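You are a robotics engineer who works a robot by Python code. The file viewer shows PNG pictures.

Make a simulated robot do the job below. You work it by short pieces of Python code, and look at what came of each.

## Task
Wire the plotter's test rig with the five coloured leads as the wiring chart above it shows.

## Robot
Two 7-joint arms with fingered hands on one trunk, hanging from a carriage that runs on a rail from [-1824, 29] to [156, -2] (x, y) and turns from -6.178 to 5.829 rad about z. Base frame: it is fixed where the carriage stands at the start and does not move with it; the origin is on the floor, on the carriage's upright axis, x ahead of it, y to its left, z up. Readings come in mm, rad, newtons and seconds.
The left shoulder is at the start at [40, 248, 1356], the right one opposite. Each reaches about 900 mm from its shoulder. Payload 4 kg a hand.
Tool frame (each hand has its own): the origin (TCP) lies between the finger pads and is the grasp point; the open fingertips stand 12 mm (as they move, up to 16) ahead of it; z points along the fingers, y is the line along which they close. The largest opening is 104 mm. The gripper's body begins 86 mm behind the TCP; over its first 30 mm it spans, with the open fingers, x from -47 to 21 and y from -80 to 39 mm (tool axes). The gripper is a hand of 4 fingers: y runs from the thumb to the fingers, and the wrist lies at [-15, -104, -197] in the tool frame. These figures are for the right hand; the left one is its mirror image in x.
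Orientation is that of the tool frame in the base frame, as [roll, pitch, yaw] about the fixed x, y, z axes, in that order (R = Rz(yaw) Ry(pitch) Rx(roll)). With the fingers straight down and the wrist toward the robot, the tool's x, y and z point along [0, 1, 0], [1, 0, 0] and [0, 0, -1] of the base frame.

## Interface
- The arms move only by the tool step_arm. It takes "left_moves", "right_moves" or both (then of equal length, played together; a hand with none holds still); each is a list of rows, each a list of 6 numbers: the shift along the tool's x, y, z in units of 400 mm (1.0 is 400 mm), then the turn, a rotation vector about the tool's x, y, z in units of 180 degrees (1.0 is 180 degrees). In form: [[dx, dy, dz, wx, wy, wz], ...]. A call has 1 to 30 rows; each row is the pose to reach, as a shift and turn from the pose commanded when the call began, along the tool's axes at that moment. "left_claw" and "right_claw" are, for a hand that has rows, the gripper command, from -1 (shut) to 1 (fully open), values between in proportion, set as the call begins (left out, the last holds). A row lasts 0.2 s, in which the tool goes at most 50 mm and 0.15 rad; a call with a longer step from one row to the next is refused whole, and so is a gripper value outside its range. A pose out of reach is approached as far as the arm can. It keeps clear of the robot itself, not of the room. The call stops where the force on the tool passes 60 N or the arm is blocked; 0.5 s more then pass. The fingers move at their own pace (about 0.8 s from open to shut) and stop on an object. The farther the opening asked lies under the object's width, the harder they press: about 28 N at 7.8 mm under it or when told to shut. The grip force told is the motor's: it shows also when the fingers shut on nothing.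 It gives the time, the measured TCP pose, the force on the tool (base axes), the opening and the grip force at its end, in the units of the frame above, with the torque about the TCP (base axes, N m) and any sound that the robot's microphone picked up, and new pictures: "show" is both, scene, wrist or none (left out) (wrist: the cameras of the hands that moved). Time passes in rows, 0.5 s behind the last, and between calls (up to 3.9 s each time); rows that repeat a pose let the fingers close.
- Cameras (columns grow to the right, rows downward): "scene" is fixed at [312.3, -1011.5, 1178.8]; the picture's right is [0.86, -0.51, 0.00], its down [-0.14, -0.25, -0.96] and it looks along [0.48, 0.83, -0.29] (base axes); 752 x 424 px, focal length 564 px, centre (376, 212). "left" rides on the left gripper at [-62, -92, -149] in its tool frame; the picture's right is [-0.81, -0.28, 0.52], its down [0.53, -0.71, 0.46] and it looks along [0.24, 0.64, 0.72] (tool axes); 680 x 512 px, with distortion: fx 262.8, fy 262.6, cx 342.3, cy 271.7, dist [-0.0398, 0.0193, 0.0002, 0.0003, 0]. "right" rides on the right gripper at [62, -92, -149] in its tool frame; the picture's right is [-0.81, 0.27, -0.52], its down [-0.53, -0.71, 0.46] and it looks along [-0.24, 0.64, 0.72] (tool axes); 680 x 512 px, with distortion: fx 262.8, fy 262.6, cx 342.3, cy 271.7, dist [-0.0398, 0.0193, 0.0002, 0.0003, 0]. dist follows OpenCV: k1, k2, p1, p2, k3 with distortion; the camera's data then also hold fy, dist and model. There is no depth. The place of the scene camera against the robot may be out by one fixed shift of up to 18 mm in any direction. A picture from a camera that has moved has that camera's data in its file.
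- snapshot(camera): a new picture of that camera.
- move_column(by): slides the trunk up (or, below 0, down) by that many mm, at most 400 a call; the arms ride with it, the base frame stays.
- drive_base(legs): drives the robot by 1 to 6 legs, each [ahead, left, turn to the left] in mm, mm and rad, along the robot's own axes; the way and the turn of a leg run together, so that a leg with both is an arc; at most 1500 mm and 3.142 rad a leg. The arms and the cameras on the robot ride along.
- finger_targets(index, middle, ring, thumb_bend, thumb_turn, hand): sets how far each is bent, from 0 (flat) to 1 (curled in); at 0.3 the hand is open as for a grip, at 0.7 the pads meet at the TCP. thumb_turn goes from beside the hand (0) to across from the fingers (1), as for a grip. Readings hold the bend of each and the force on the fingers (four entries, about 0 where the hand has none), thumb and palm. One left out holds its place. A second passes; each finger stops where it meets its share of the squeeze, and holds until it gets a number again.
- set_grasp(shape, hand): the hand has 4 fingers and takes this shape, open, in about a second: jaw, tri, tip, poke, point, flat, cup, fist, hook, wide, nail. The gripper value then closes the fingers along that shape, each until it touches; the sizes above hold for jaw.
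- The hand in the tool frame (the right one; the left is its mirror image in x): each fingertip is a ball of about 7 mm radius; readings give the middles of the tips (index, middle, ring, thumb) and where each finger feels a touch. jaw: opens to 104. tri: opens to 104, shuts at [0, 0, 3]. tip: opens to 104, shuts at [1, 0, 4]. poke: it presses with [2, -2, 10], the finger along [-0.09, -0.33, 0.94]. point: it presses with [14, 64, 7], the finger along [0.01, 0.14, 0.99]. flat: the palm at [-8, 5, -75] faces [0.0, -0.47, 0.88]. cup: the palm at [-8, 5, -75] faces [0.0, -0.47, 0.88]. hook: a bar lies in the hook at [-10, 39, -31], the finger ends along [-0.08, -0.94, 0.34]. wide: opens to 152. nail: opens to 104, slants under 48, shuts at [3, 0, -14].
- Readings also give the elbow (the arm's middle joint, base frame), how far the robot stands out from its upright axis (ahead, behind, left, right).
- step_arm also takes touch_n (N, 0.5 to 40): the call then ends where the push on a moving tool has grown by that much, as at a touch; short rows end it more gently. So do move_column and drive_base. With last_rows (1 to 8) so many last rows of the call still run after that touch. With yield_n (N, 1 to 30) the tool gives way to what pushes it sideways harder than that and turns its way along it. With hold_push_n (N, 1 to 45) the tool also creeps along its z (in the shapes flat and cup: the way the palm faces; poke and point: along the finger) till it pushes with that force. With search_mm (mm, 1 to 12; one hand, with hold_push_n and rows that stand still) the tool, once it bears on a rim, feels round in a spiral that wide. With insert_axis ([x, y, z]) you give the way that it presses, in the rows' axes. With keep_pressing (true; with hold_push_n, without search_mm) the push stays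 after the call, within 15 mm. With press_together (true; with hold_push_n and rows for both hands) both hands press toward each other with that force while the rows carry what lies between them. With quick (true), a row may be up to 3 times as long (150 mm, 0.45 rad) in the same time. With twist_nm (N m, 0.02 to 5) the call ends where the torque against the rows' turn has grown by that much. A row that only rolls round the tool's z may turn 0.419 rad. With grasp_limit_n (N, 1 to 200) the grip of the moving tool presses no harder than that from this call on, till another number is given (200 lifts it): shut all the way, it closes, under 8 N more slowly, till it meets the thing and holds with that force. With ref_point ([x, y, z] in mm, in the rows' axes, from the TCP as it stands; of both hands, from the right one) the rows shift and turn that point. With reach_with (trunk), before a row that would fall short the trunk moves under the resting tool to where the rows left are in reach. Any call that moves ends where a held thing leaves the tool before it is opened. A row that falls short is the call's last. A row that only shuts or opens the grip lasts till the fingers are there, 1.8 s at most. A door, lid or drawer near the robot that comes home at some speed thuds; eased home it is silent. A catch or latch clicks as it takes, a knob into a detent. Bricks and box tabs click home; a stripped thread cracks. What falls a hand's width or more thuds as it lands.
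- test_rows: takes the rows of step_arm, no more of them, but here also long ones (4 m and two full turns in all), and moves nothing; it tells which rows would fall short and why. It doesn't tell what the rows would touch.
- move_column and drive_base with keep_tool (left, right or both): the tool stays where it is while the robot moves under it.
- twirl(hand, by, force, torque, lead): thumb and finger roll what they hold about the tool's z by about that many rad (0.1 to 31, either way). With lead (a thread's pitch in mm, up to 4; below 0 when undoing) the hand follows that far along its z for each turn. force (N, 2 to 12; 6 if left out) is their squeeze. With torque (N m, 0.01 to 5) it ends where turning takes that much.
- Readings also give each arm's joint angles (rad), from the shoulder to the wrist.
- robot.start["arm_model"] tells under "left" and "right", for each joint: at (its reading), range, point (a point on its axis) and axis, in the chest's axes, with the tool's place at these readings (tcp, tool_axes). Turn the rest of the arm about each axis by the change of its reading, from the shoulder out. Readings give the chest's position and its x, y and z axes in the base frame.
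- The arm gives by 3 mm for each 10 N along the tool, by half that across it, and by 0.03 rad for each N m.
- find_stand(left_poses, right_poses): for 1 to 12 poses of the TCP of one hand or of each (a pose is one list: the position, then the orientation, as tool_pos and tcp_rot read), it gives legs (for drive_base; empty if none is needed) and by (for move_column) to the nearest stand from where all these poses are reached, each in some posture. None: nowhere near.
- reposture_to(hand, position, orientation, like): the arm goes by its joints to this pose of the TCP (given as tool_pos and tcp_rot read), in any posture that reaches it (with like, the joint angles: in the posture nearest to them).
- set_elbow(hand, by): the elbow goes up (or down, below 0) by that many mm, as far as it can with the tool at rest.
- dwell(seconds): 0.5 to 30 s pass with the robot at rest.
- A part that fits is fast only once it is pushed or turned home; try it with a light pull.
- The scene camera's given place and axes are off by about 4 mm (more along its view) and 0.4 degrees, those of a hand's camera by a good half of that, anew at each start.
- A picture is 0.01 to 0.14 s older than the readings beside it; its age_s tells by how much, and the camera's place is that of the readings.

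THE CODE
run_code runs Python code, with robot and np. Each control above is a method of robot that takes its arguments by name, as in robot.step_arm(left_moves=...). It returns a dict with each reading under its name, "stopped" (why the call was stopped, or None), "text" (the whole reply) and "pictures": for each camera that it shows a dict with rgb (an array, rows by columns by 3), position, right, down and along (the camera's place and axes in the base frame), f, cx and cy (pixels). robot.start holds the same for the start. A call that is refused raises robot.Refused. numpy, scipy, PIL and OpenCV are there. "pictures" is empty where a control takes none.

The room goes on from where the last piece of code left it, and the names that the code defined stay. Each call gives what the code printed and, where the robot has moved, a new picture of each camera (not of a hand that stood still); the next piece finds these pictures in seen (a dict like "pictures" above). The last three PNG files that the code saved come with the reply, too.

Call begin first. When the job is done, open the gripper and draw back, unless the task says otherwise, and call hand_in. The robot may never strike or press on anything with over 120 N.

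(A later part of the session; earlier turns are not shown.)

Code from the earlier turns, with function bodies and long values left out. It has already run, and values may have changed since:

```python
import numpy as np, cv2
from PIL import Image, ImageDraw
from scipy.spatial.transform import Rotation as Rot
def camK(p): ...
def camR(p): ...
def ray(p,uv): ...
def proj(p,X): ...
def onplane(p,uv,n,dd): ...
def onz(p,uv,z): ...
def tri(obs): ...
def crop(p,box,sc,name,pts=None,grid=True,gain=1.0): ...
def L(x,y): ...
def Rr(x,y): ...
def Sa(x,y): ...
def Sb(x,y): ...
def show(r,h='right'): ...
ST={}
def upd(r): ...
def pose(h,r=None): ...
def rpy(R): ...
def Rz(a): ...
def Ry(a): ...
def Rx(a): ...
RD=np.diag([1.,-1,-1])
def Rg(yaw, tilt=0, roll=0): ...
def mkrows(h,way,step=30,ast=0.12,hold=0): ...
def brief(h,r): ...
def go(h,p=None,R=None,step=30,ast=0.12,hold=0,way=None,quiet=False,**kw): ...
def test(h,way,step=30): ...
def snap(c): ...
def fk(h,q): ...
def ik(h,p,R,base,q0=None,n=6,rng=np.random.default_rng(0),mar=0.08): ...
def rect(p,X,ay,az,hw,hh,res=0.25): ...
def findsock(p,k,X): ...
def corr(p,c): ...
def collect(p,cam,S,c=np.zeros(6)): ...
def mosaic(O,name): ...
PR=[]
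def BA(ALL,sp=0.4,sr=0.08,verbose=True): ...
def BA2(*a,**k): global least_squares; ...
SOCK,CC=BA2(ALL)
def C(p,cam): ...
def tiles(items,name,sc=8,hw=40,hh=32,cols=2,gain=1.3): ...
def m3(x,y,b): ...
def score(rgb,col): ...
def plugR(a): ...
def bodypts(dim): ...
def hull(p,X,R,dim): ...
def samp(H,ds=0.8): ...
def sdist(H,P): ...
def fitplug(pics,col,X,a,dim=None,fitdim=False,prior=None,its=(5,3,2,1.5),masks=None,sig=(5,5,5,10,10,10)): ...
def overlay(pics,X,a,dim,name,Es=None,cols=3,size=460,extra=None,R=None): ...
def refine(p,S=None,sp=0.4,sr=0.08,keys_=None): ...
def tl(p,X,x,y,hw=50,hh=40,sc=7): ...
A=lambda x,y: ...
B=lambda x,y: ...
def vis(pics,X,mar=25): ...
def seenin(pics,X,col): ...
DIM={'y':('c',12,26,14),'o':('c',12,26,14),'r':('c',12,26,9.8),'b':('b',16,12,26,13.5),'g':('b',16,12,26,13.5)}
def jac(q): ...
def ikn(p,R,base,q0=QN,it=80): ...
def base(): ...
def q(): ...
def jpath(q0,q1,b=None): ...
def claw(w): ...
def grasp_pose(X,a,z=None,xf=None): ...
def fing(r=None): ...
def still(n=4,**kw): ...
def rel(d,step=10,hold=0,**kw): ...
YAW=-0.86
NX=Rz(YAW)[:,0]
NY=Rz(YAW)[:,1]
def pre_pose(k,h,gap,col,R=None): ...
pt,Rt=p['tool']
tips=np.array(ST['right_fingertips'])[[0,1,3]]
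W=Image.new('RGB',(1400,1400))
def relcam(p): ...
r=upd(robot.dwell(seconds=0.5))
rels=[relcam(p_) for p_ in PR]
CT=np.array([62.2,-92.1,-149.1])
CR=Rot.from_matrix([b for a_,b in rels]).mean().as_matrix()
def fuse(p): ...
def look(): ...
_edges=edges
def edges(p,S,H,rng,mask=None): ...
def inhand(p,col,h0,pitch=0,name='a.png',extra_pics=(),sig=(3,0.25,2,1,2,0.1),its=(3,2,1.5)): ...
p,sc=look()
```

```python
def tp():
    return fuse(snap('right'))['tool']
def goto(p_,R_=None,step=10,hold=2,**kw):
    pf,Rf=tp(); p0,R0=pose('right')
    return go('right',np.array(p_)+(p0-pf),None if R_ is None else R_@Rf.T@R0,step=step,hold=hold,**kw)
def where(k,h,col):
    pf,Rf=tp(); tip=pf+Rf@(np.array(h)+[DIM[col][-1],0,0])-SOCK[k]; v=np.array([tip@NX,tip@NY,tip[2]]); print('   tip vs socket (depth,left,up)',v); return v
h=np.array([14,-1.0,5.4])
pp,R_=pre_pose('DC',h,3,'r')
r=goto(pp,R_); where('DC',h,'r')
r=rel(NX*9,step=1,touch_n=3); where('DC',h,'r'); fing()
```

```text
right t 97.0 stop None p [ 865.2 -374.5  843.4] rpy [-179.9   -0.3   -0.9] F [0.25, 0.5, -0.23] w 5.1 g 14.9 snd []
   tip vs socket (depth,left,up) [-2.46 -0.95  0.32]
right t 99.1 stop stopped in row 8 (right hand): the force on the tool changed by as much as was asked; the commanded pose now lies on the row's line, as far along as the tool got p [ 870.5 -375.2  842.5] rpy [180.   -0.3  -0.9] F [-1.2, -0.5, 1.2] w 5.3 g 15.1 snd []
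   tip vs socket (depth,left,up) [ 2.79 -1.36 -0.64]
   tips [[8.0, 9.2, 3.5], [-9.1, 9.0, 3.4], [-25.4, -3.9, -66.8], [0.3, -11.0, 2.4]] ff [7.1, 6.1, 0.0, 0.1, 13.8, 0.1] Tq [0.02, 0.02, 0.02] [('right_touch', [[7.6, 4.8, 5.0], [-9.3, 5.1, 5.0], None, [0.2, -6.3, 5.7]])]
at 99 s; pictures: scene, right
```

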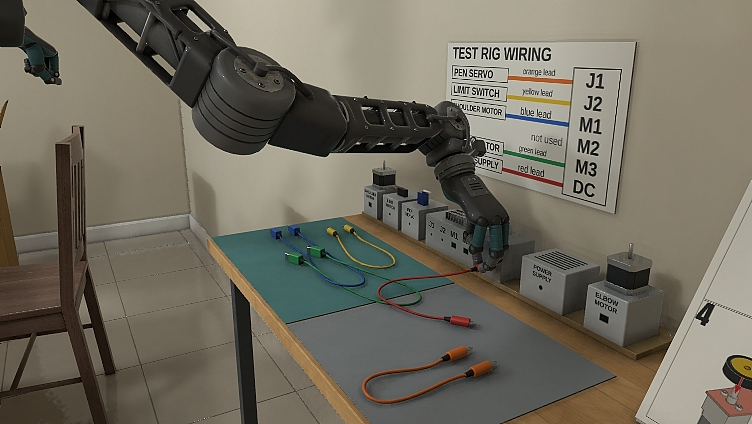

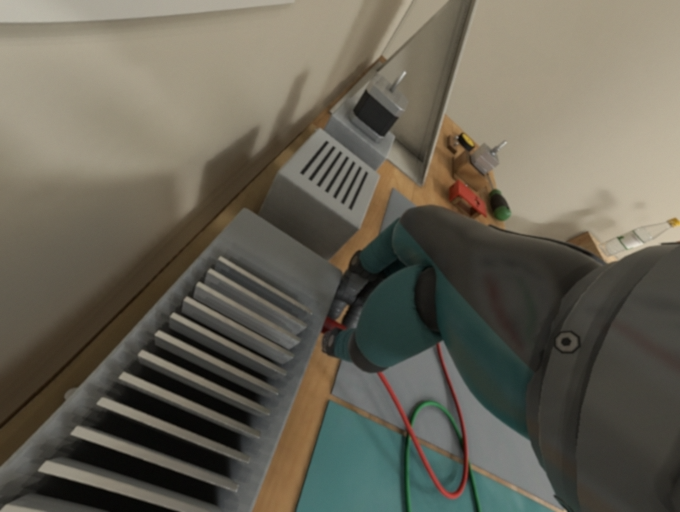

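```python
def mf(): 
    r=upd(robot.dwell(seconds=0.6)); brief('right',r); return r
r=rel(NX*2+NY*0.6,step=1,hold=3); where('DC',h,'r'); fing()
r=rel(NX*2,step=1,hold=3); where('DC',h,'r'); fing()
p,sc=look(); crop(sc,(450,220,520,290),12,'a.png',gain=1.5,pts=proj(sc,SOCK['DC']))
```

```text
right t 100.4 stop None p [ 870.7 -375.2  842.6] rpy [180.   -0.2  -0.9] F [-2.62, -0.63, 0.19] w 5.4 g 14.6 snd []
   tip vs socket (depth,left,up) [ 3.27 -0.86 -0.32]
   tips [[8.0, 9.2, 3.5], [-9.1, 9.0, 3.4], [-25.4, -3.9, -66.8], [0.3, -11.0, 2.4]] ff [7.3, 6.1, 0.1, 0.1, 13.6, 0.0] Tq [0.01, -0.01, -0.01] [('right_touch', [[8.4, 5.1, 4.3], [-8.3, 5.5, 5.2], None, [0.0, -6.7, 5.2]])]
right t 101.5 stop None p [ 872.4 -374.9  843.2] rpy [180.    0.3  -1.1] F [-5.05, -0.51, 0.69] w 5.4 g 15.2 snd []
   tip vs socket (depth,left,up) [ 4.37 -1.43 -0.02]
   tips [[8.0, 9.2, 3.5], [-9.1, 9.0, 3.4], [-25.4, -3.9, -66.8], [-1.5, -10.8, 2.9]] ff [7.4, 6.5, 0.0, 0.0, 14.0, 0.0] Tq [0.03, 0.05, -0.04] [('right_touch', [[8.3, 5.5, 4.4], [-8.8, 5.2, 4.5], None, [-0.2, -6.4, 4.6]])]
at 102 s; pictures: scene, a.png
```

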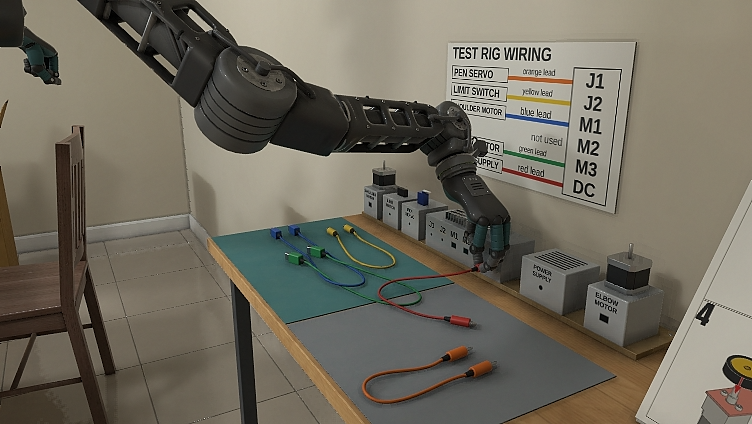

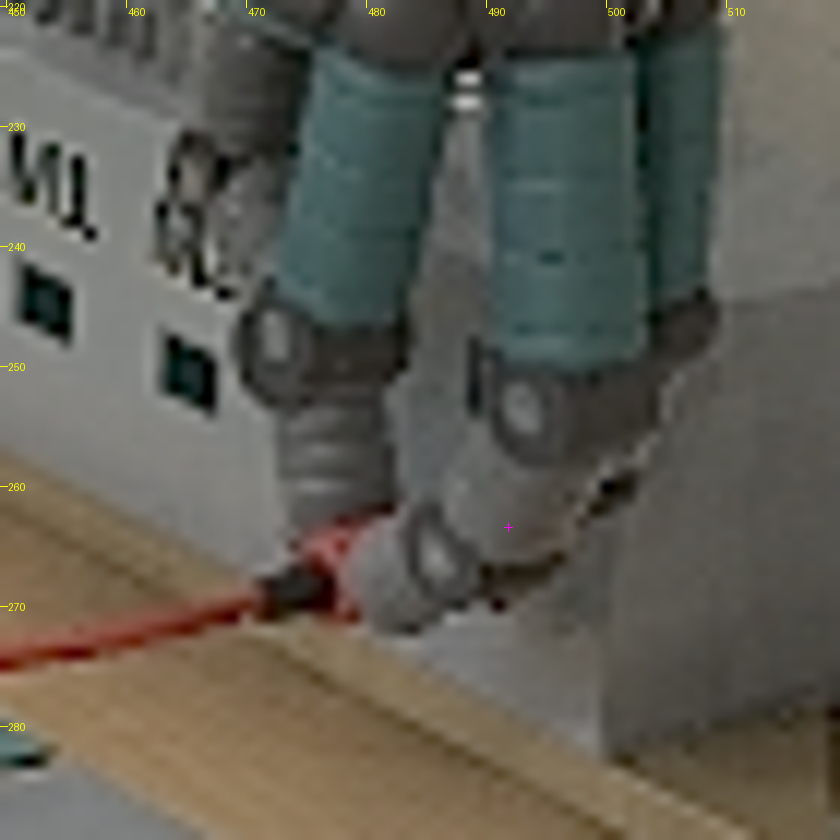

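```python
def extra(r):
    t=r['text']; print('   >>',[l for l in t.split('\n') if not l.startswith(('left','right_','trunk','robot x','stands','chest','time_s','right joints'))])
r=still(3,hold_push_n=12,search_mm=3,insert_axis=[1,0,0],grasp_limit_n=20); extra(r); where('DC',h,'r'); fing()
```

```text
right t 109.5 stop stopped in row 3 (right hand): it sank and bears again, or is held from two sides; the commanded pose is now the measured one p [ 878.3 -375.3  847.9] rpy [-178.5   -1.9   -6.5] F [-8.25, 0.09, 1.82] w 1.0 g 7.5 snd []
   >> ['the right tool went since the first touch: [5.6, -0.6, 6.3]', 'stopped in row 3 (right hand): it sank and bears again, or is held from two sides; the commanded pose is now the measured one']
   tip vs socket (depth,left,up) [10.48 -3.41  6.2 ]
   tips [[8.5, 5.9, 4.3], [-9.1, 4.2, 2.1], [-25.4, -6.6, -60.4], [1.3, -3.5, 1.9]] ff [3.3, 3.2, 0.0, 0.0, 0.0, 0.0] Tq [0.0, 0.0, -0.07] [('right_touch', [[15.3, 15.0, -13.0], [-3.7, 1.0, 6.7], None, None])]
at 109 s; pictures: scene, right
```

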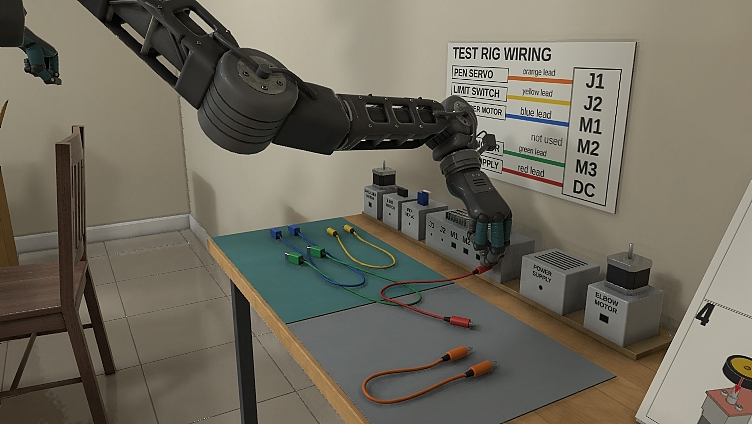

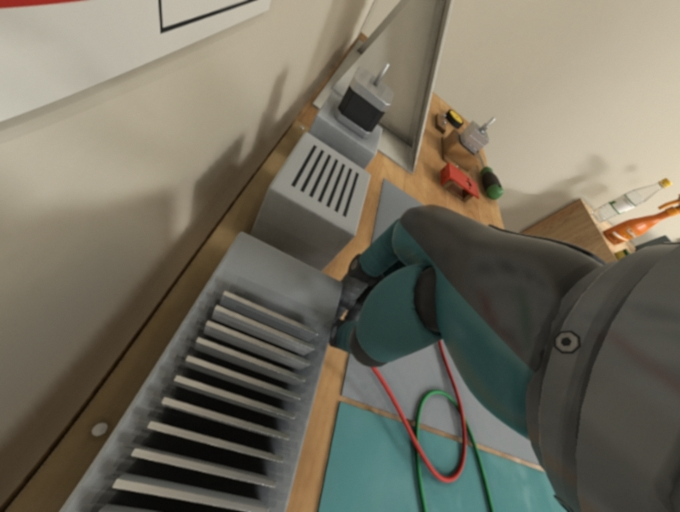

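```python
r=go('right',way=[(pose('right')[0]+[-3,0,3],None),(pose('right')[0]+[-6,0,25],None)],step=5)
r=go('right',(800,-400,885),Rg(40),step=25,hold=2,claw=claw(25)); q()
p,sc=look()
X2,a2,_,Es,e=fitplug([p,sc],'r',SOCK['DC']-NX*4,(0,0,0)); print(X2-SOCK['DC'],a2,e); overlay([p,sc],X2,a2,DIM['r'],'a.png',Es,size=600,extra=SOCK['DC'])
```

```text
right t 111.2 stop None p [ 875.1 -377.7  876. ] rpy [-178.4   -1.9   -6.4] F [0.1, 0.2, 0.9] w 0.2 g 16.6 snd []
right t 113.2 stop None p [ 799.7 -398.9  883.3] rpy [179.7   0.2  40. ] F [0.22, 0.28, -0.33] w 23.2 g 0.0 snd []
   q [-0.871, 0.63, 0.817, 1.787, 0.33, -1.253, 1.356] el [387.6, -418.3, 1142.2] chest [151.5, -2.8, 1320.4]
[-4.43 -0.65 -1.  ] [-0.26  5.77 -0.31] [0.31, 0.16]
at 113 s; pictures: scene, right, a.png
```

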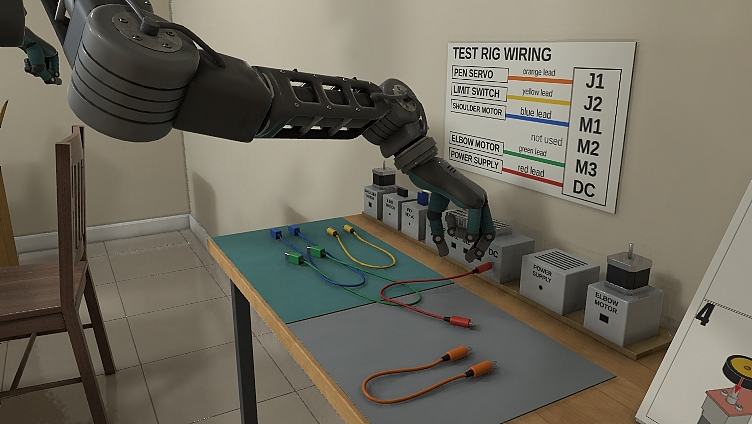

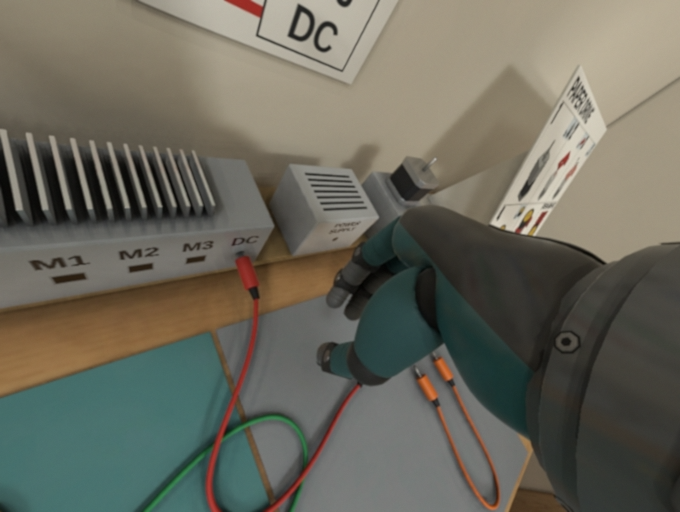

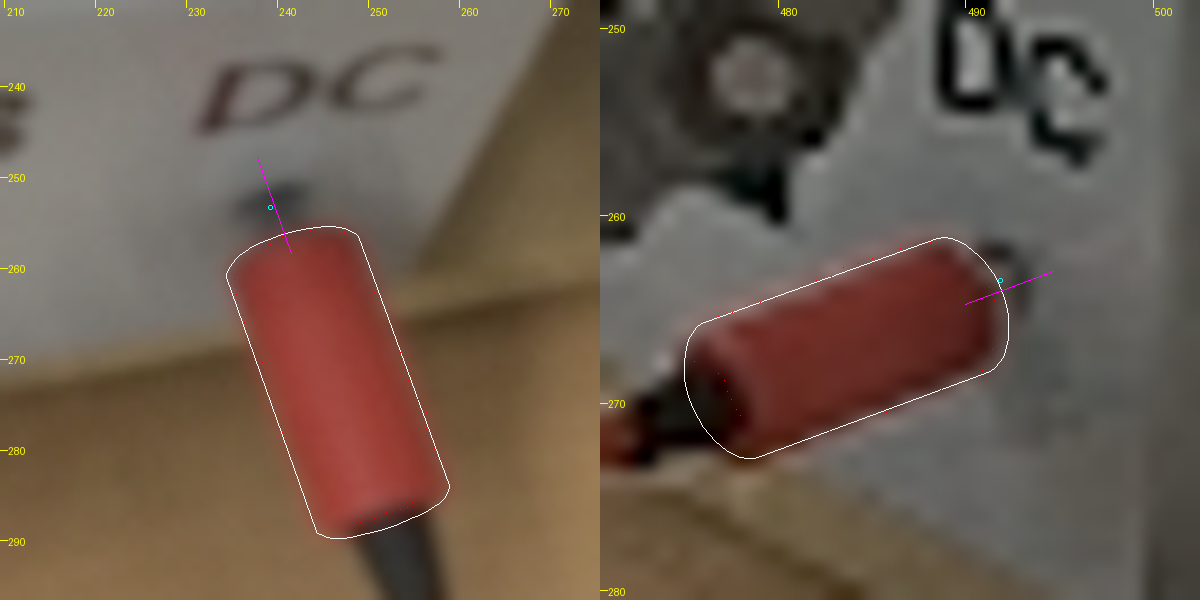

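```python
R_=Rg(YAW)
pg=SOCK['DC']-NX*(4.4+20.5)+np.array([0,-0.5,-2.3+3.2])
r=go('right',pg+[-5,0,35],R_,step=25,claw=claw(24))
r=goto(pg+[0,0,12],R_); r=goto(pg,R_,step=4); fing()
r=still(6,claw=-1,grasp_limit_n=20); fing()
h=np.array([20.5,-0.5,3.2]); where('DC',h,'r')
```

```text
right t 114.8 stop None p [ 861.9 -372.   872.1] rpy [-179.8   -0.2   -1. ] F [0.2, -0.4, 0.1] w 22.6 g 0.1 snd []
right t 115.9 stop None p [ 866.2 -373.5  849.7] rpy [179.8   0.   -0.7] F [-0.33, 0.11, -0.61] w 22.6 g 0.1 snd []
right t 116.9 stop None p [ 867.1 -373.3  839.2] rpy [179.8   0.   -0.7] F [0.0, -0.26, -0.25] w 22.6 g 0.1 snd []
   tips [[9.1, 19.2, 3.6], [-8.1, 19.6, 4.5], [-25.2, -7.1, -54.9], [0.2, -20.3, 2.6]] ff [0.1, 0.1, 0.0, 0.0, 0.1, 0.0] Tq [-0.04, -0.02, 0.0] [('right_touch', [[15.3, 15.0, -13.0], [-3.7, 1.0, 6.7], None, None])]
right t 119.1 stop None p [ 867.5 -373.9  838.4] rpy [-179.9   -0.2   -1. ] F [-0.76, -1.29, 0.34] w 4.4 g 19.8 snd []
   tips [[9.8, 10.0, 5.2], [-10.0, 6.7, 3.1], [-24.5, -5.5, -65.3], [-0.7, -11.5, 1.6]] ff [11.9, 7.2, 0.1, 0.1, 16.5, 0.1] Tq [-0.05, -0.01, -0.02] [('right_touch', [[10.5, 6.3, 5.2], [-8.4, 3.9, 5.1], None, [1.6, -6.0, 3.4]])]
   tip vs socket (depth,left,up) [ 5.34 -1.22 -2.34]
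at 119 s; pictures: scene, right
```

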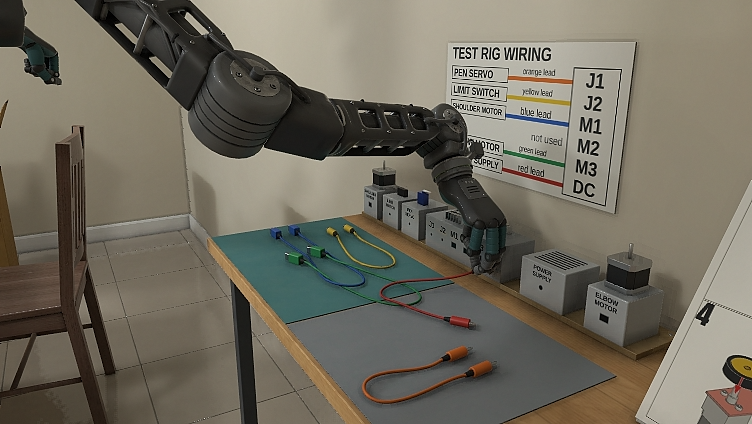

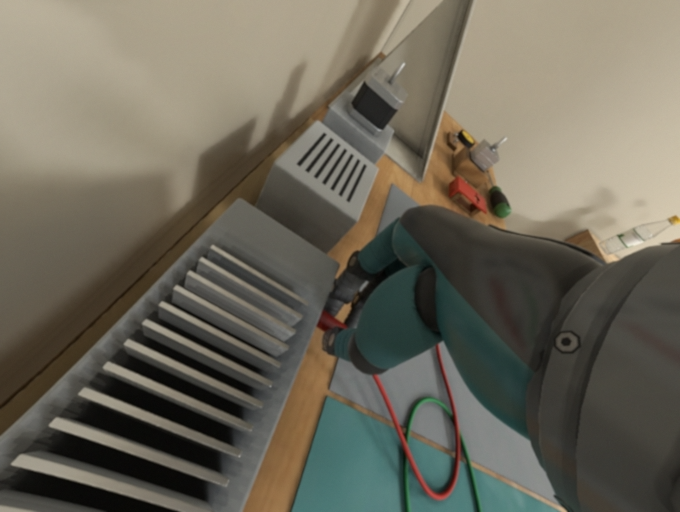

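```python
r=rel((0,0.3,1.5),hold=2); 
for i in range(5):
    r=rel(NX*2,step=1,hold=3); extra(r); where('DC',h,'r'); fing()
    if -r['right_mean force'][0]>18: break
```

```text
right t 119.8 stop None p [ 866.  -373.1  839.7] rpy [-179.9   -0.2   -0.9] F [-0.51, -2.05, -1.28] w 5.0 g 20.0 snd []
right t 120.9 stop None p [ 866.  -375.3  837.9] rpy [-179.9    0.    -1. ] F [-5.11, -1.72, -0.76] w 3.9 g 20.0 snd []
   >> []
   tip vs socket (depth,left,up) [ 4.69 -1.45 -1.99]
   tips [[9.1, 10.4, 5.0], [-8.9, 8.2, 2.9], [-24.7, -3.9, -65.0], [0.2, -10.3, 3.0]] ff [11.3, 13.6, 0.0, 0.0, 16.5, 0.1] Tq [0.01, 0.03, -0.07] [('right_touch', [[9.9, 6.5, 4.7], [-5.5, 5.3, 4.1], None, [-0.3, -6.1, 3.7]])]
right t 122.0 stop None p [ 866.3 -375.6  837.5] rpy [-179.9    0.1   -1.1] F [-7.05, -1.73, -0.3] w 3.9 g 20.5 snd []
   >> []
   tip vs socket (depth,left,up) [ 5.61 -1.48 -2.37]
   tips [[9.1, 10.4, 5.0], [-9.2, 7.5, 4.2], [-24.7, -3.9, -65.0], [-0.5, -10.0, 1.5]] ff [11.4, 15.6, 0.0, 0.0, 16.8, 0.1] Tq [-0.01, 0.03, -0.08] [('right_touch', [[9.8, 6.1, 4.8], [-6.5, 5.5, 4.9], None, [-0.3, -6.2, 3.8]])]
right t 123.1 stop None p [ 867.1 -375.   837.7] rpy [180.    0.3  -1.1] F [-11.29, -1.89, 1.25] w 3.9 g 20.0 snd []
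   >> []
   tip vs socket (depth,left,up) [ 6.05 -1.88 -2.42]
   tips [[9.1, 10.4, 5.0], [-9.2, 7.5, 4.2], [-24.7, -3.9, -65.0], [-1.2, -10.1, 2.0]] ff [11.8, 18.0, 0.0, 0.1, 17.6, 0.0] Tq [0.02, 0.06, -0.12] [('right_touch', [[8.3, 6.0, 4.2], [-5.7, 5.5, 5.9], None, [-0.2, -6.3, 3.5]])]
right t 124.6 stop None p [ 868.2 -375.6  838.3] rpy [180.    0.4  -1.1] F [-12.38, -2.56, 1.35] w 4.7 g 20.4 snd []
   >> []
   tip vs socket (depth,left,up) [ 7.22 -2.77 -2.35]
   tips [[3.8, 9.7, 4.1], [-9.5, 9.5, 4.0], [-24.7, -3.9, -65.0], [-1.8, -10.2, 2.1]] ff [11.1, 13.8, 0.0, 0.0, 16.9, 0.0] Tq [-0.02, 0.1, -0.04] [('right_touch', [[3.9, 4.7, 4.4], [-8.2, 5.4, 6.4], None, [-2.0, -5.5, 4.1]])]
right t 125.7 stop None p [ 870.  -375.3  837.4] rpy [179.9   0.5  -1.1] F [-12.21, -3.46, 2.23] w 3.9 g 20.0 snd []
   >> []
   tip vs socket (depth,left,up) [ 8.5  -2.15 -2.94]
   tips [[7.0, 8.6, 3.6], [-7.9, 9.0, 4.6], [-24.7, -3.9, -65.0], [-4.4, -9.8, 2.2]] ff [12.9, 7.5, 0.0, 0.0, 15.1, 0.1] Tq [-0.06, 0.07, -0.12] [('right_touch', [[6.2, 4.7, 4.8], [-7.8, 5.2, 5.8], None, [-4.1, -6.1, 4.9]])]
at 126 s; pictures: scene, right
```

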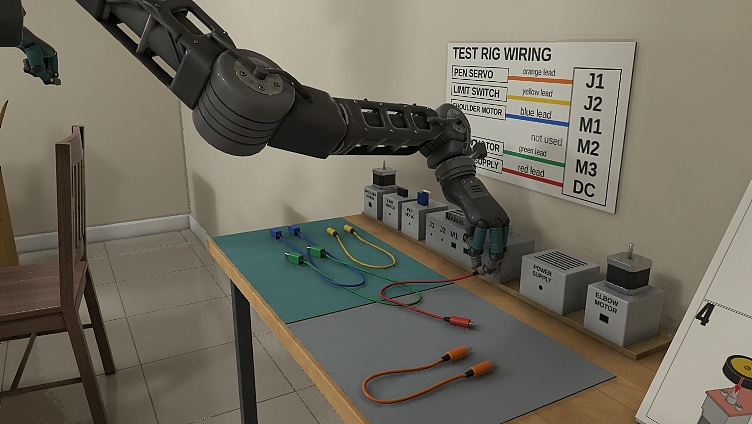

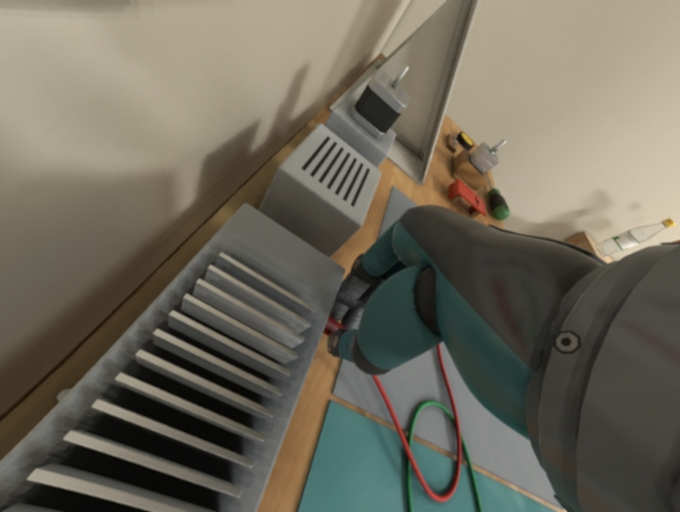

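```python
r=rel(-NX*5,step=2,hold=1)
r=still(4,claw=claw(22))
r=rel((-3,0,30),step=8)
r=go('right',(800,-400,885),Rg(40),step=25,hold=2); q()
p,sc=look()
X2,a2,_,Es,e=fitplug([p,sc],'r',SOCK['DC']-NX*3,(0,0,0)); print(X2-SOCK['DC'],a2,e); overlay([p,sc],X2,a2,DIM['r'],'a.png',Es,size=600,extra=SOCK['DC'])
```

```text
right t 126.7 stop None p [ 870.3 -376.1  841.3] rpy [179.9   0.1  -1.1] F [-4.4, -4.6, 1.9] w 3.9 g 18.3 snd []
right t 128.7 stop None p [ 870.4 -375.3  840.5] rpy [179.9   0.1  -1.1] F [-1.22, -0.51, 1.9] w 21.6 g 0.0 snd []
right t 129.9 stop None p [ 869.8 -373.   871.9] rpy [179.9  -0.1  -1.1] F [0.3, 0.8, 0.2] w 21.6 g 0.0 snd []
right t 131.8 stop None p [ 798.9 -400.9  883.1] rpy [-179.6    0.1   40.4] F [-0.2, 0.37, 0.2] w 21.6 g 0.1 snd []
   q [-0.86, 0.616, 0.829, 1.784, 0.339, -1.248, 1.325] el [383.5, -416.9, 1136.9] chest [151.7, -2.3, 1320.6]
[-5.29 -1.09 -1.08] [ 0.61  6.85 -0.1 ] [0.23, 0.14]
at 132 s; pictures: scene, right, a.png
```

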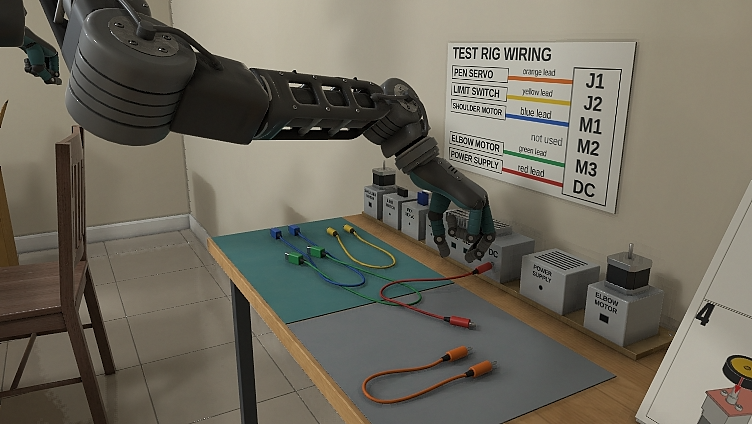

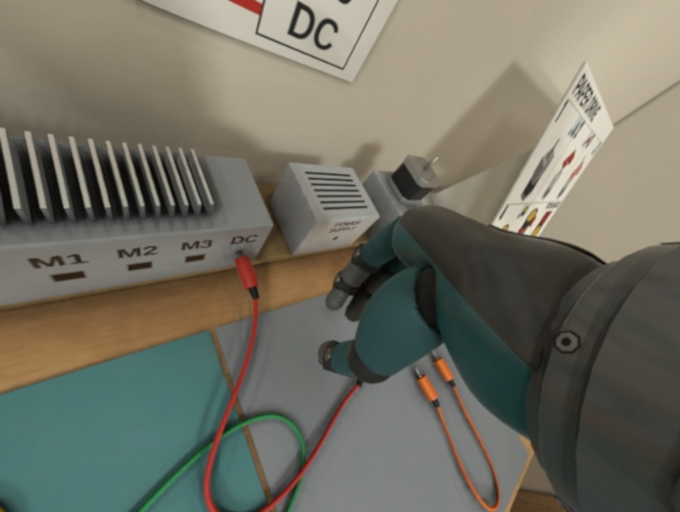

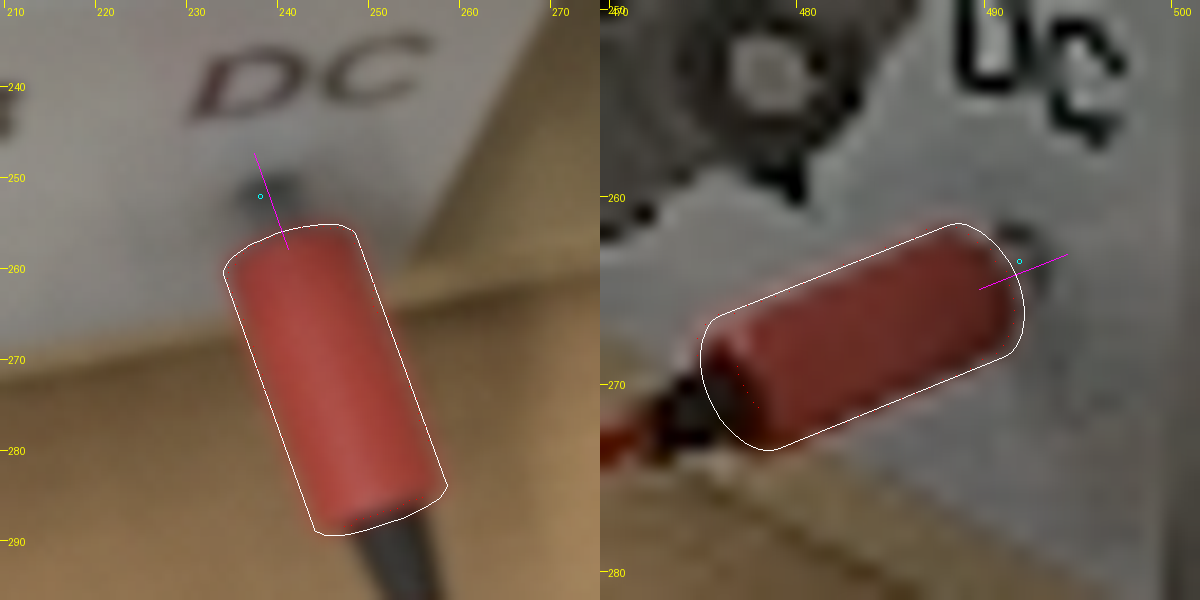

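```python
r=upd(robot.set_grasp(shape='tip',hand='right'))
r=go('right',(660,-560,930),Rg(52,-22),hold=2,claw=claw(7)); q(); fing()
p,sc=look(); pt,Rt=p['tool']
def sideview(sc,pt,Rt,name,x0=0):
    im,G,ok=rect(sc,pt+Rt@np.array([x0,0,-45]),Rt[:,1],Rt[:,2],80,70,0.14)
    im=Image.fromarray(np.clip(255*(im/255.)**(1/1.6),0,255).astype(np.uint8)); d=ImageDraw.Draw(im)
    for y in range(-80,81,10):
        d.line([((y+80)/.14,0),((y+80)/.14,1000)],fill=(255,255,0) if y==0 else (200,200,120)); d.text(((y+80)/.14+2,0),str(y),fill=(255,255,0))
    for z in range(-110,26,10):
        d.line([(0,(z+115)/.14),(1143,(z+115)/.14)],fill=(255,255,0) if z==0 else (200,200,120)); d.text((0,(z+115)/.14),str(z),fill=(255,255,0))
    im.save(name)
sideview(sc,pt,Rt,'a.png')
```

```text
right t 135.1 stop None p [ 659.7 -559.6  930.1] rpy [179.7  21.8  51.7] F [0.45, 0.05, 0.15] w 8.4 g 0.0 snd []
   q [-0.855, 0.209, 1.227, 1.895, 0.229, -1.257, 0.476] el [268.2, -375.8, 1107.8] chest [151.8, -2.3, 1320.4]
   tips [[1.3, 8.8, 3.4], [-9.1, -4.3, -48.1], [-25.1, -6.9, -56.4], [-0.1, -9.3, 2.4]] ff [0.0, 0.1, 0.1, 0.0, 0.0, 0.1] Tq [0.01, 0.0, 0.03] [('right_touch', [[7.5, 4.9, 4.6], [-7.2, 5.0, 8.5], None, [-2.0, -5.0, 5.5]])]
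at 135 s; pictures: scene, right, a.png
```

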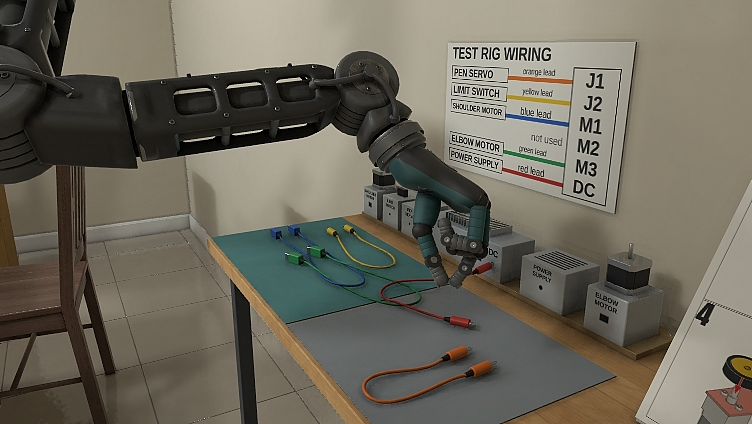

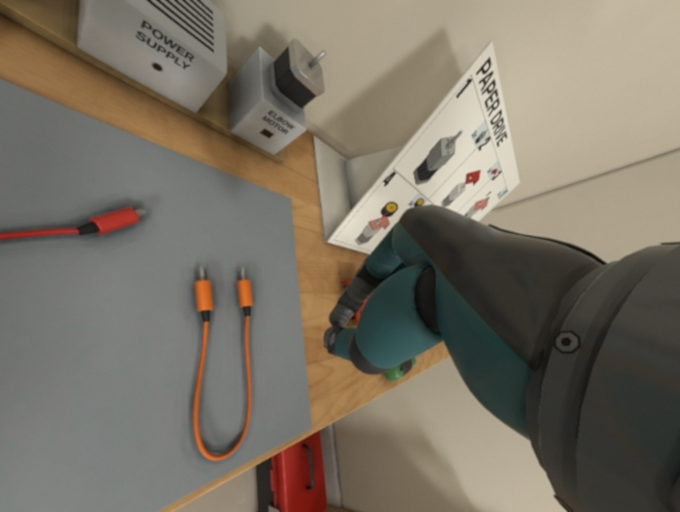

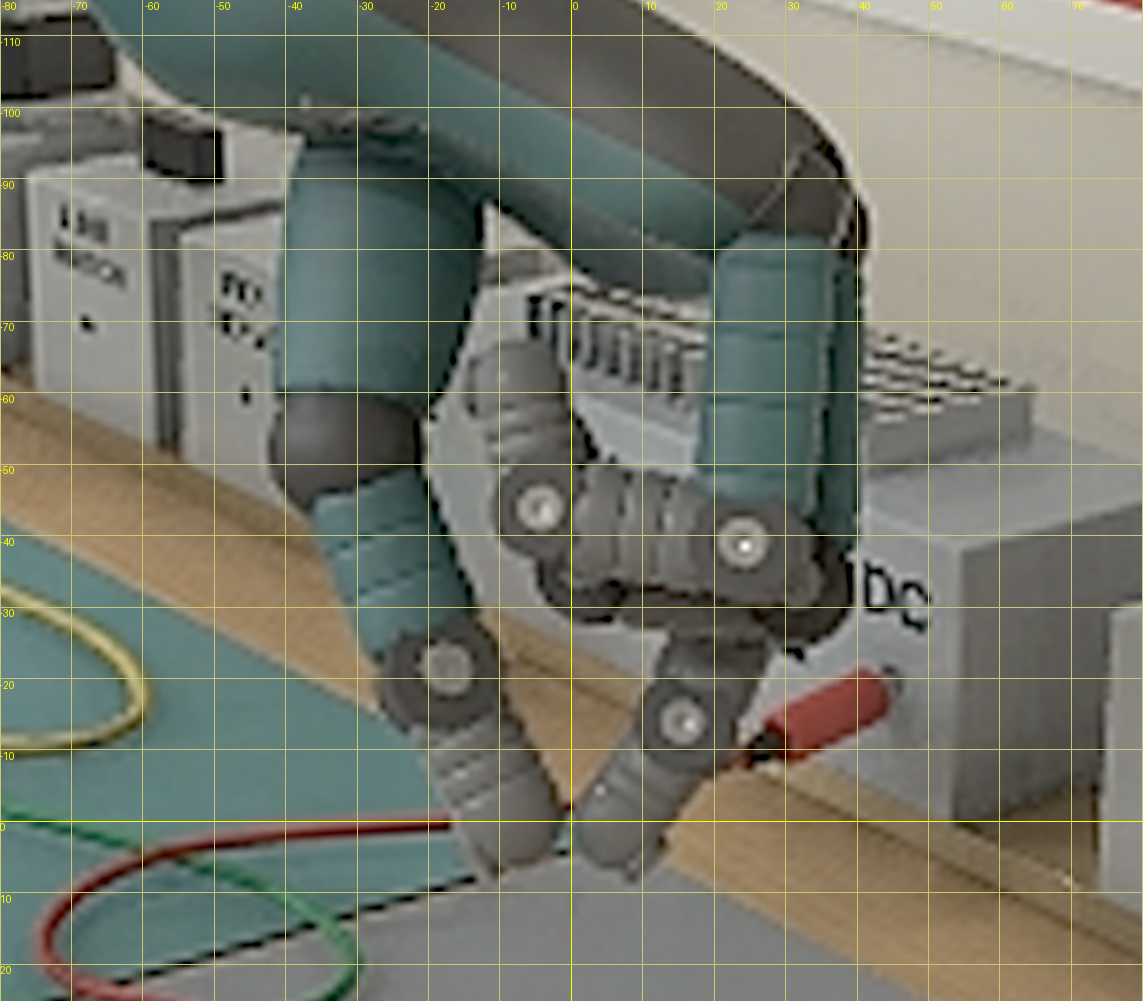

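```python
for k in ('DC','PW','EL','J1','LS','SH'):
    for cz in (1320,1220):
        b=list(base()); b[3]=cz
        e,qq,m,el=ikn(SOCK[k]-NX*16,Rg(YAW,65),b,q0=ST['right_joint angles']); print(k,cz,round(e,1),qq,round(m,2),el.round())
R65=Rg(YAW,65)
print(test('right',[((780,-420,920),Rg(20,20)),((860,-373,870),R65),((872,-373,838),R65)]))
```

```text
DC 1320 0.0 [ 0.45 -0.12  1.69  1.46  0.23 -0.11  0.6 ] 0.28 [ 446.  -41. 1025.]
DC 1220 0.0 [-0.23  0.03  0.98  1.78 -0.68 -0.72  2.25] 0.43 [ 344. -210.  901.]
PW 1320 0.0 [ 0.21  0.08  1.62  1.3   0.2  -0.16  0.86] 0.48 [ 445. -137. 1006.]
PW 1220 0.0 [ 0.3   0.04  1.64  1.63  0.04 -0.44  0.93] 0.44 [ 455. -108.  911.]
EL 1320 0.0 [-0.05  0.34  1.54  0.98  0.5  -0.1   0.84] 0.74 [ 448. -251. 1025.]
EL 1220 0.0 [ 0.07  0.28  1.66  1.36  0.25 -0.43  0.93] 0.68 [ 457. -215.  917.]
J1 1320 0.0 [-0.08 -0.05  0.64  1.51 -1.25 -0.85  2.78] 0.22 [ 357. -149.  994.]
J1 1220 0.0 [-0.19  0.06  0.53  1.82 -0.97 -1.09  2.54] 0.46 [ 357. -196.  898.]
LS 1320 0.0 [ 0.11 -0.1   0.43  1.32 -1.42 -1.09  2.9 ] 0.1 [ 387.  -85. 1001.]
LS 1220 0.0 [ 0.02  0.04  0.24  1.65 -1.15 -1.33  2.65] 0.35 [ 399. -133.  897.]
SH 1320 0.0 [ 0.28 -0.13  0.35  1.11 -1.51 -1.2   2.99] 0.01 [ 415.  -40. 1017.]
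SH 1220 0.0 [ 0.19 -0.    0.12  1.47 -1.24 -1.43  2.72] 0.28 [424. -82. 907.]
every row is in reach
right fingertips at the last pose, as now bent (base frame): [[875.0, -381.0, 837.0], [824.0, -368.0, 849.0], [810.0, -364.0, 838.0], [874.0, -362.0, 836.0]]
at 135 s; pictures: scene
```

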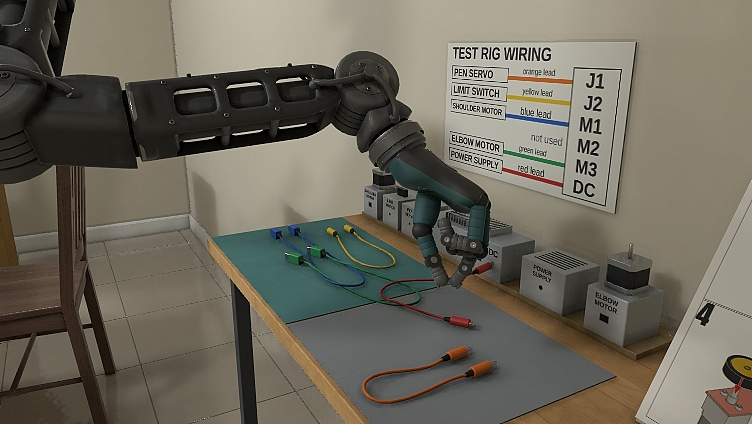

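```python
PIN=np.array([0.5,-0.3,3.5])
RT=Rg(YAW,55)
def pin_pose(k,back,dy=0,dz=0,R=None):
    R=RT if R is None else R
    return SOCK[k]-NX*back+NY*dy+np.array([0,0,dz])-R@PIN
r=go('right',(780,-420,920),Rg(20,20),claw=claw(23)); q()
r=go('right',pin_pose('DC',24,0,35),RT,step=25); q()
r=goto(pin_pose('DC',21,-0.5,12),RT,step=8)
r=goto(pin_pose('DC',21,-0.5,-2.5),RT,step=4); fing()
p,sc=look()
X2,a2,_,Es,e=fitplug([p,sc],'r',SOCK['DC']-NX*5+[0,-.5,-1],(0,6,0)); print(X2-SOCK['DC'],a2,e); overlay([p,sc],X2,a2,DIM['r'],'a.png',Es,size=600,extra=[SOCK['DC'],p['tool'][0]+p['tool'][1]@PIN])
```

```text
right t 137.2 stop None p [ 779.3 -419.9  918.8] rpy [179.9 -19.9  20.1] F [-0.5, -0.3, -0.4] w 23.8 g 0.1 snd []
   q [-0.344, 0.112, 1.187, 1.946, 0.002, -1.274, 1.1] el [335.9, -260.3, 1016.0] chest [151.8, -2.3, 1320.1]
right t 138.9 stop None p [ 864.9 -371.6  873.9] rpy [-179.8  -55.1   -1. ] F [1.1, 0.7, -1.2] w 23.8 g 0.1 snd []
   q [-0.044, -0.065, 1.134, 1.679, -0.641, -0.656, 1.925] el [366.8, -153.7, 994.0] chest [151.8, -2.5, 1320.9]
right t 140.1 stop None p [ 866.8 -373.7  849.9] rpy [180.  -54.9  -0.7] F [-0.13, -0.06, -0.06] w 23.8 g 0.0 snd []
right t 141.4 stop None p [ 868.9 -373.4  838.1] rpy [-179.7  -54.8   -1.1] F [-0.02, -0.72, -0.06] w 23.8 g 0.1 snd []
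   tips [[0.6, 18.8, 4.4], [-8.8, -4.3, -47.1], [-24.8, -7.3, -55.1], [0.4, -19.7, 2.7]] ff [0.0, 0.0, 0.0, 0.0, 0.0, 0.1] Tq [0.02, -0.01, 0.01] [('right_touch', [[7.5, 4.9, 4.6], [-7.2, 5.0, 8.5], None, [-2.0, -5.0, 5.5]])]
[-6.23 -1.44 -1.21] [-7.02  2.07  0.03] [0.54, 0.75]
at 141 s; pictures: scene, right, a.png
```

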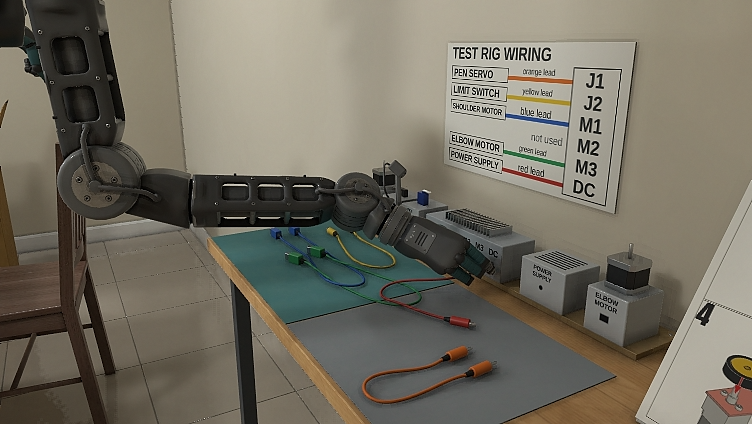

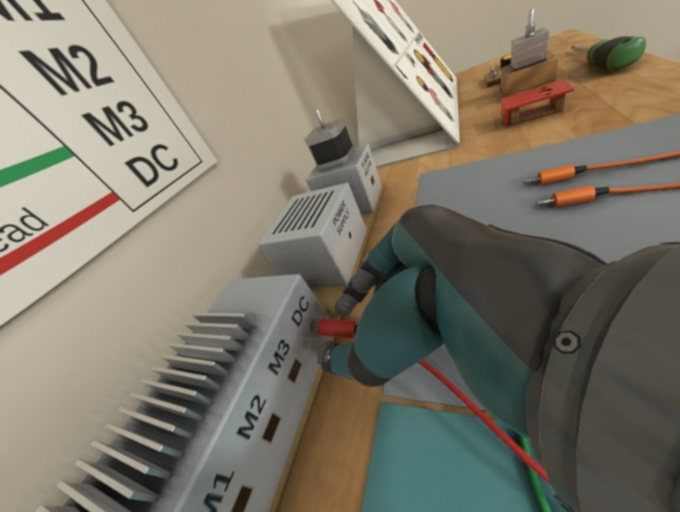

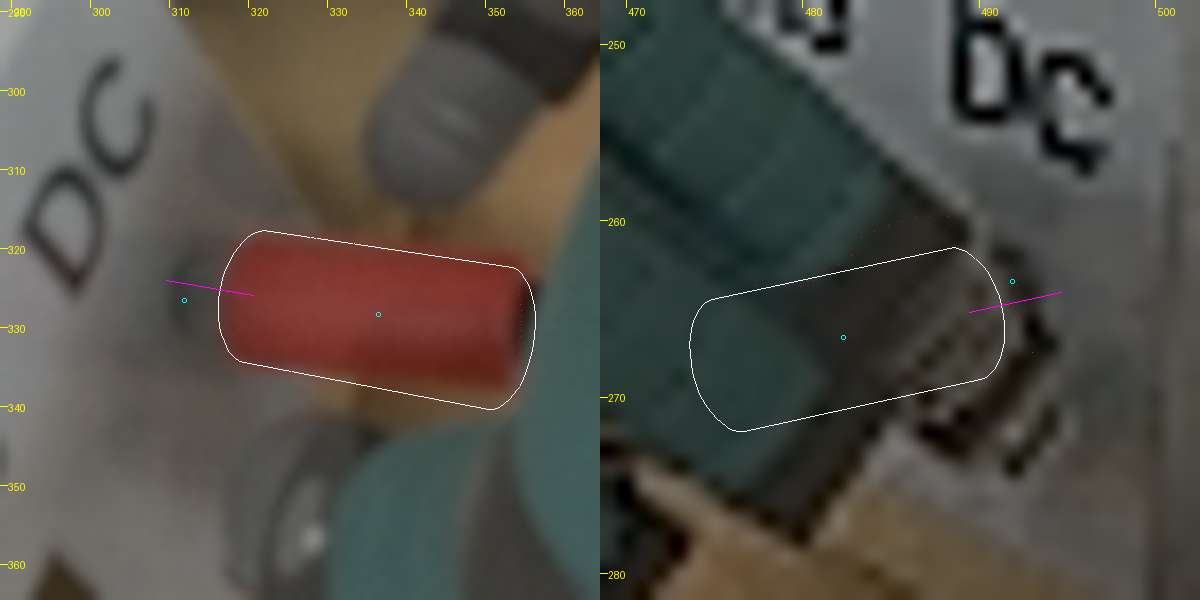

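```python
def pinat(k):
    pf,Rf=tp(); d=pf+Rf@PIN-SOCK[k]; v=np.array([d@NX,d@NY,d[2]]); return v
r=rel((0,0,-1),hold=1)
r=still(6,claw=-1,grasp_limit_n=26); fing(); print(pinat('DC'))
ims=[]
for i in range(5):
    v=pinat('DC'); r=rel(NX*2-NY*np.clip(v[1]*0.6,-1,1)+[0,0,np.clip((-0.5-v[2])*0.6,-1,1)],step=1.5,hold=3); extra(r); fing(); print('   pin',pinat('DC'))
    ims.append(crop(snap('right'),(290,290,370,360),5,None))
    if -r['right_mean force'][0]>20: break
W=Image.new('RGB',(1200,700))
for i,im in enumerate(ims): W.paste(im,(400*(i%3),350*(i//3)))
W.save('a.png')
```

```text
right t 142.0 stop None p [ 868.5 -372.   836. ] rpy [-179.9  -54.9   -0.9] F [0.9, 0.3, -0.4] w 23.8 g 0.1 snd []
right t 144.6 stop None p [ 869.1 -373.4  836.1] rpy [-180.   -54.9   -0.9] F [0.16, -0.42, 0.33] w 7.1 g 25.6 snd []
   tips [[0.9, 11.0, 4.2], [-7.9, -2.4, -58.1], [-25.1, -5.0, -65.6], [0.1, -8.6, 1.5]] ff [24.4, 0.0, 0.0, 0.0, 24.3, 0.0] Tq [-0.01, -0.02, -0.01] [('right_touch', [[1.2, 8.9, 3.5], None, None, [-0.2, -4.1, 3.1]])]
[-19.39  -0.26  -2.74]
right t 145.9 stop None p [ 869.4 -374.6  836.5] rpy [-179.9  -54.8   -1.1] F [-2.19, -0.67, -0.55] w 7.1 g 26.0 snd []
   >> []
   tips [[0.9, 11.0, 4.2], [-8.3, -2.2, -57.6], [-25.0, -4.0, -66.0], [0.1, -8.6, 1.5]] ff [24.7, 0.0, 0.0, 0.1, 24.4, 0.0] Tq [-0.03, 0.02, -0.02] [('right_touch', [[0.6, 7.9, 3.6], None, None, [0.3, -3.6, 3.5]])]
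   pin [-18.89  -1.15  -2.3 ]
right t 147.0 stop None p [ 869.7 -374.2  836.3] rpy [-179.9  -54.7   -1.1] F [-6.31, -0.67, -0.58] w 7.2 g 26.0 snd []
   >> []
   tips [[0.9, 11.0, 4.2], [-8.3, -2.2, -57.6], [-25.0, -4.0, -66.0], [0.1, -8.6, 1.5]] ff [25.3, 0.0, 0.1, 0.0, 24.9, 0.0] Tq [-0.01, 0.02, -0.01] [('right_touch', [[0.8, 8.0, 3.7], None, None, [0.2, -4.3, 3.5]])]
   pin [-18.86  -0.94  -2.82]
right t 148.1 stop None p [ 869.9 -372.4  836.4] rpy [-180.   -54.5   -1.1] F [-8.0, -1.27, -0.83] w 7.2 g 26.0 snd []
   >> []
   tips [[0.9, 11.0, 4.2], [-8.3, -2.2, -57.6], [-25.0, -4.0, -66.0], [0.1, -8.6, 1.5]] ff [25.7, 0.0, 0.0, 0.0, 24.9, 0.1] Tq [0.0, -0.03, -0.01] [('right_touch', [[-0.4, 8.3, 3.9], None, None, [0.0, -3.6, 2.8]])]
   pin [-18.09  -0.05  -2.12]
right t 149.2 stop None p [ 871.1 -372.6  837.9] rpy [-179.9  -54.6   -1.1] F [-7.79, -1.43, -0.83] w 7.2 g 26.1 snd []
   >> []
   tips [[0.9, 11.0, 4.2], [-8.3, -2.2, -57.6], [-25.0, -4.0, -66.0], [0.1, -8.6, 1.5]] ff [25.8, 0.0, 0.0, 0.1, 24.8, 0.0] Tq [0.02, 0.01, -0.04] [('right_touch', [[0.0, 7.1, 4.4], None, None, [0.3, -4.0, 2.3]])]
   pin [-17.8    0.52  -1.24]
right t 150.5 stop None p [ 871.9 -373.   839.2] rpy [-180.   -54.4   -0.9] F [-10.59, -0.14, -0.91] w 7.3 g 25.4 snd []
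   >> []
   tips [[0.9, 11.0, 4.2], [-8.3, -2.2, -57.6], [-25.0, -4.0, -66.0], [0.1, -8.6, 1.5]] ff [24.6, 0.0, 0.1, 0.1, 25.7, 0.0] Tq [-0.03, 0.06, 0.01] [('right_touch', [[-0.7, 8.4, 4.4], None, None, [-1.4, -3.8, 2.6]])]
   pin [-16.78  -0.05   0.28]
at 151 s; pictures: scene, right, a.png
```

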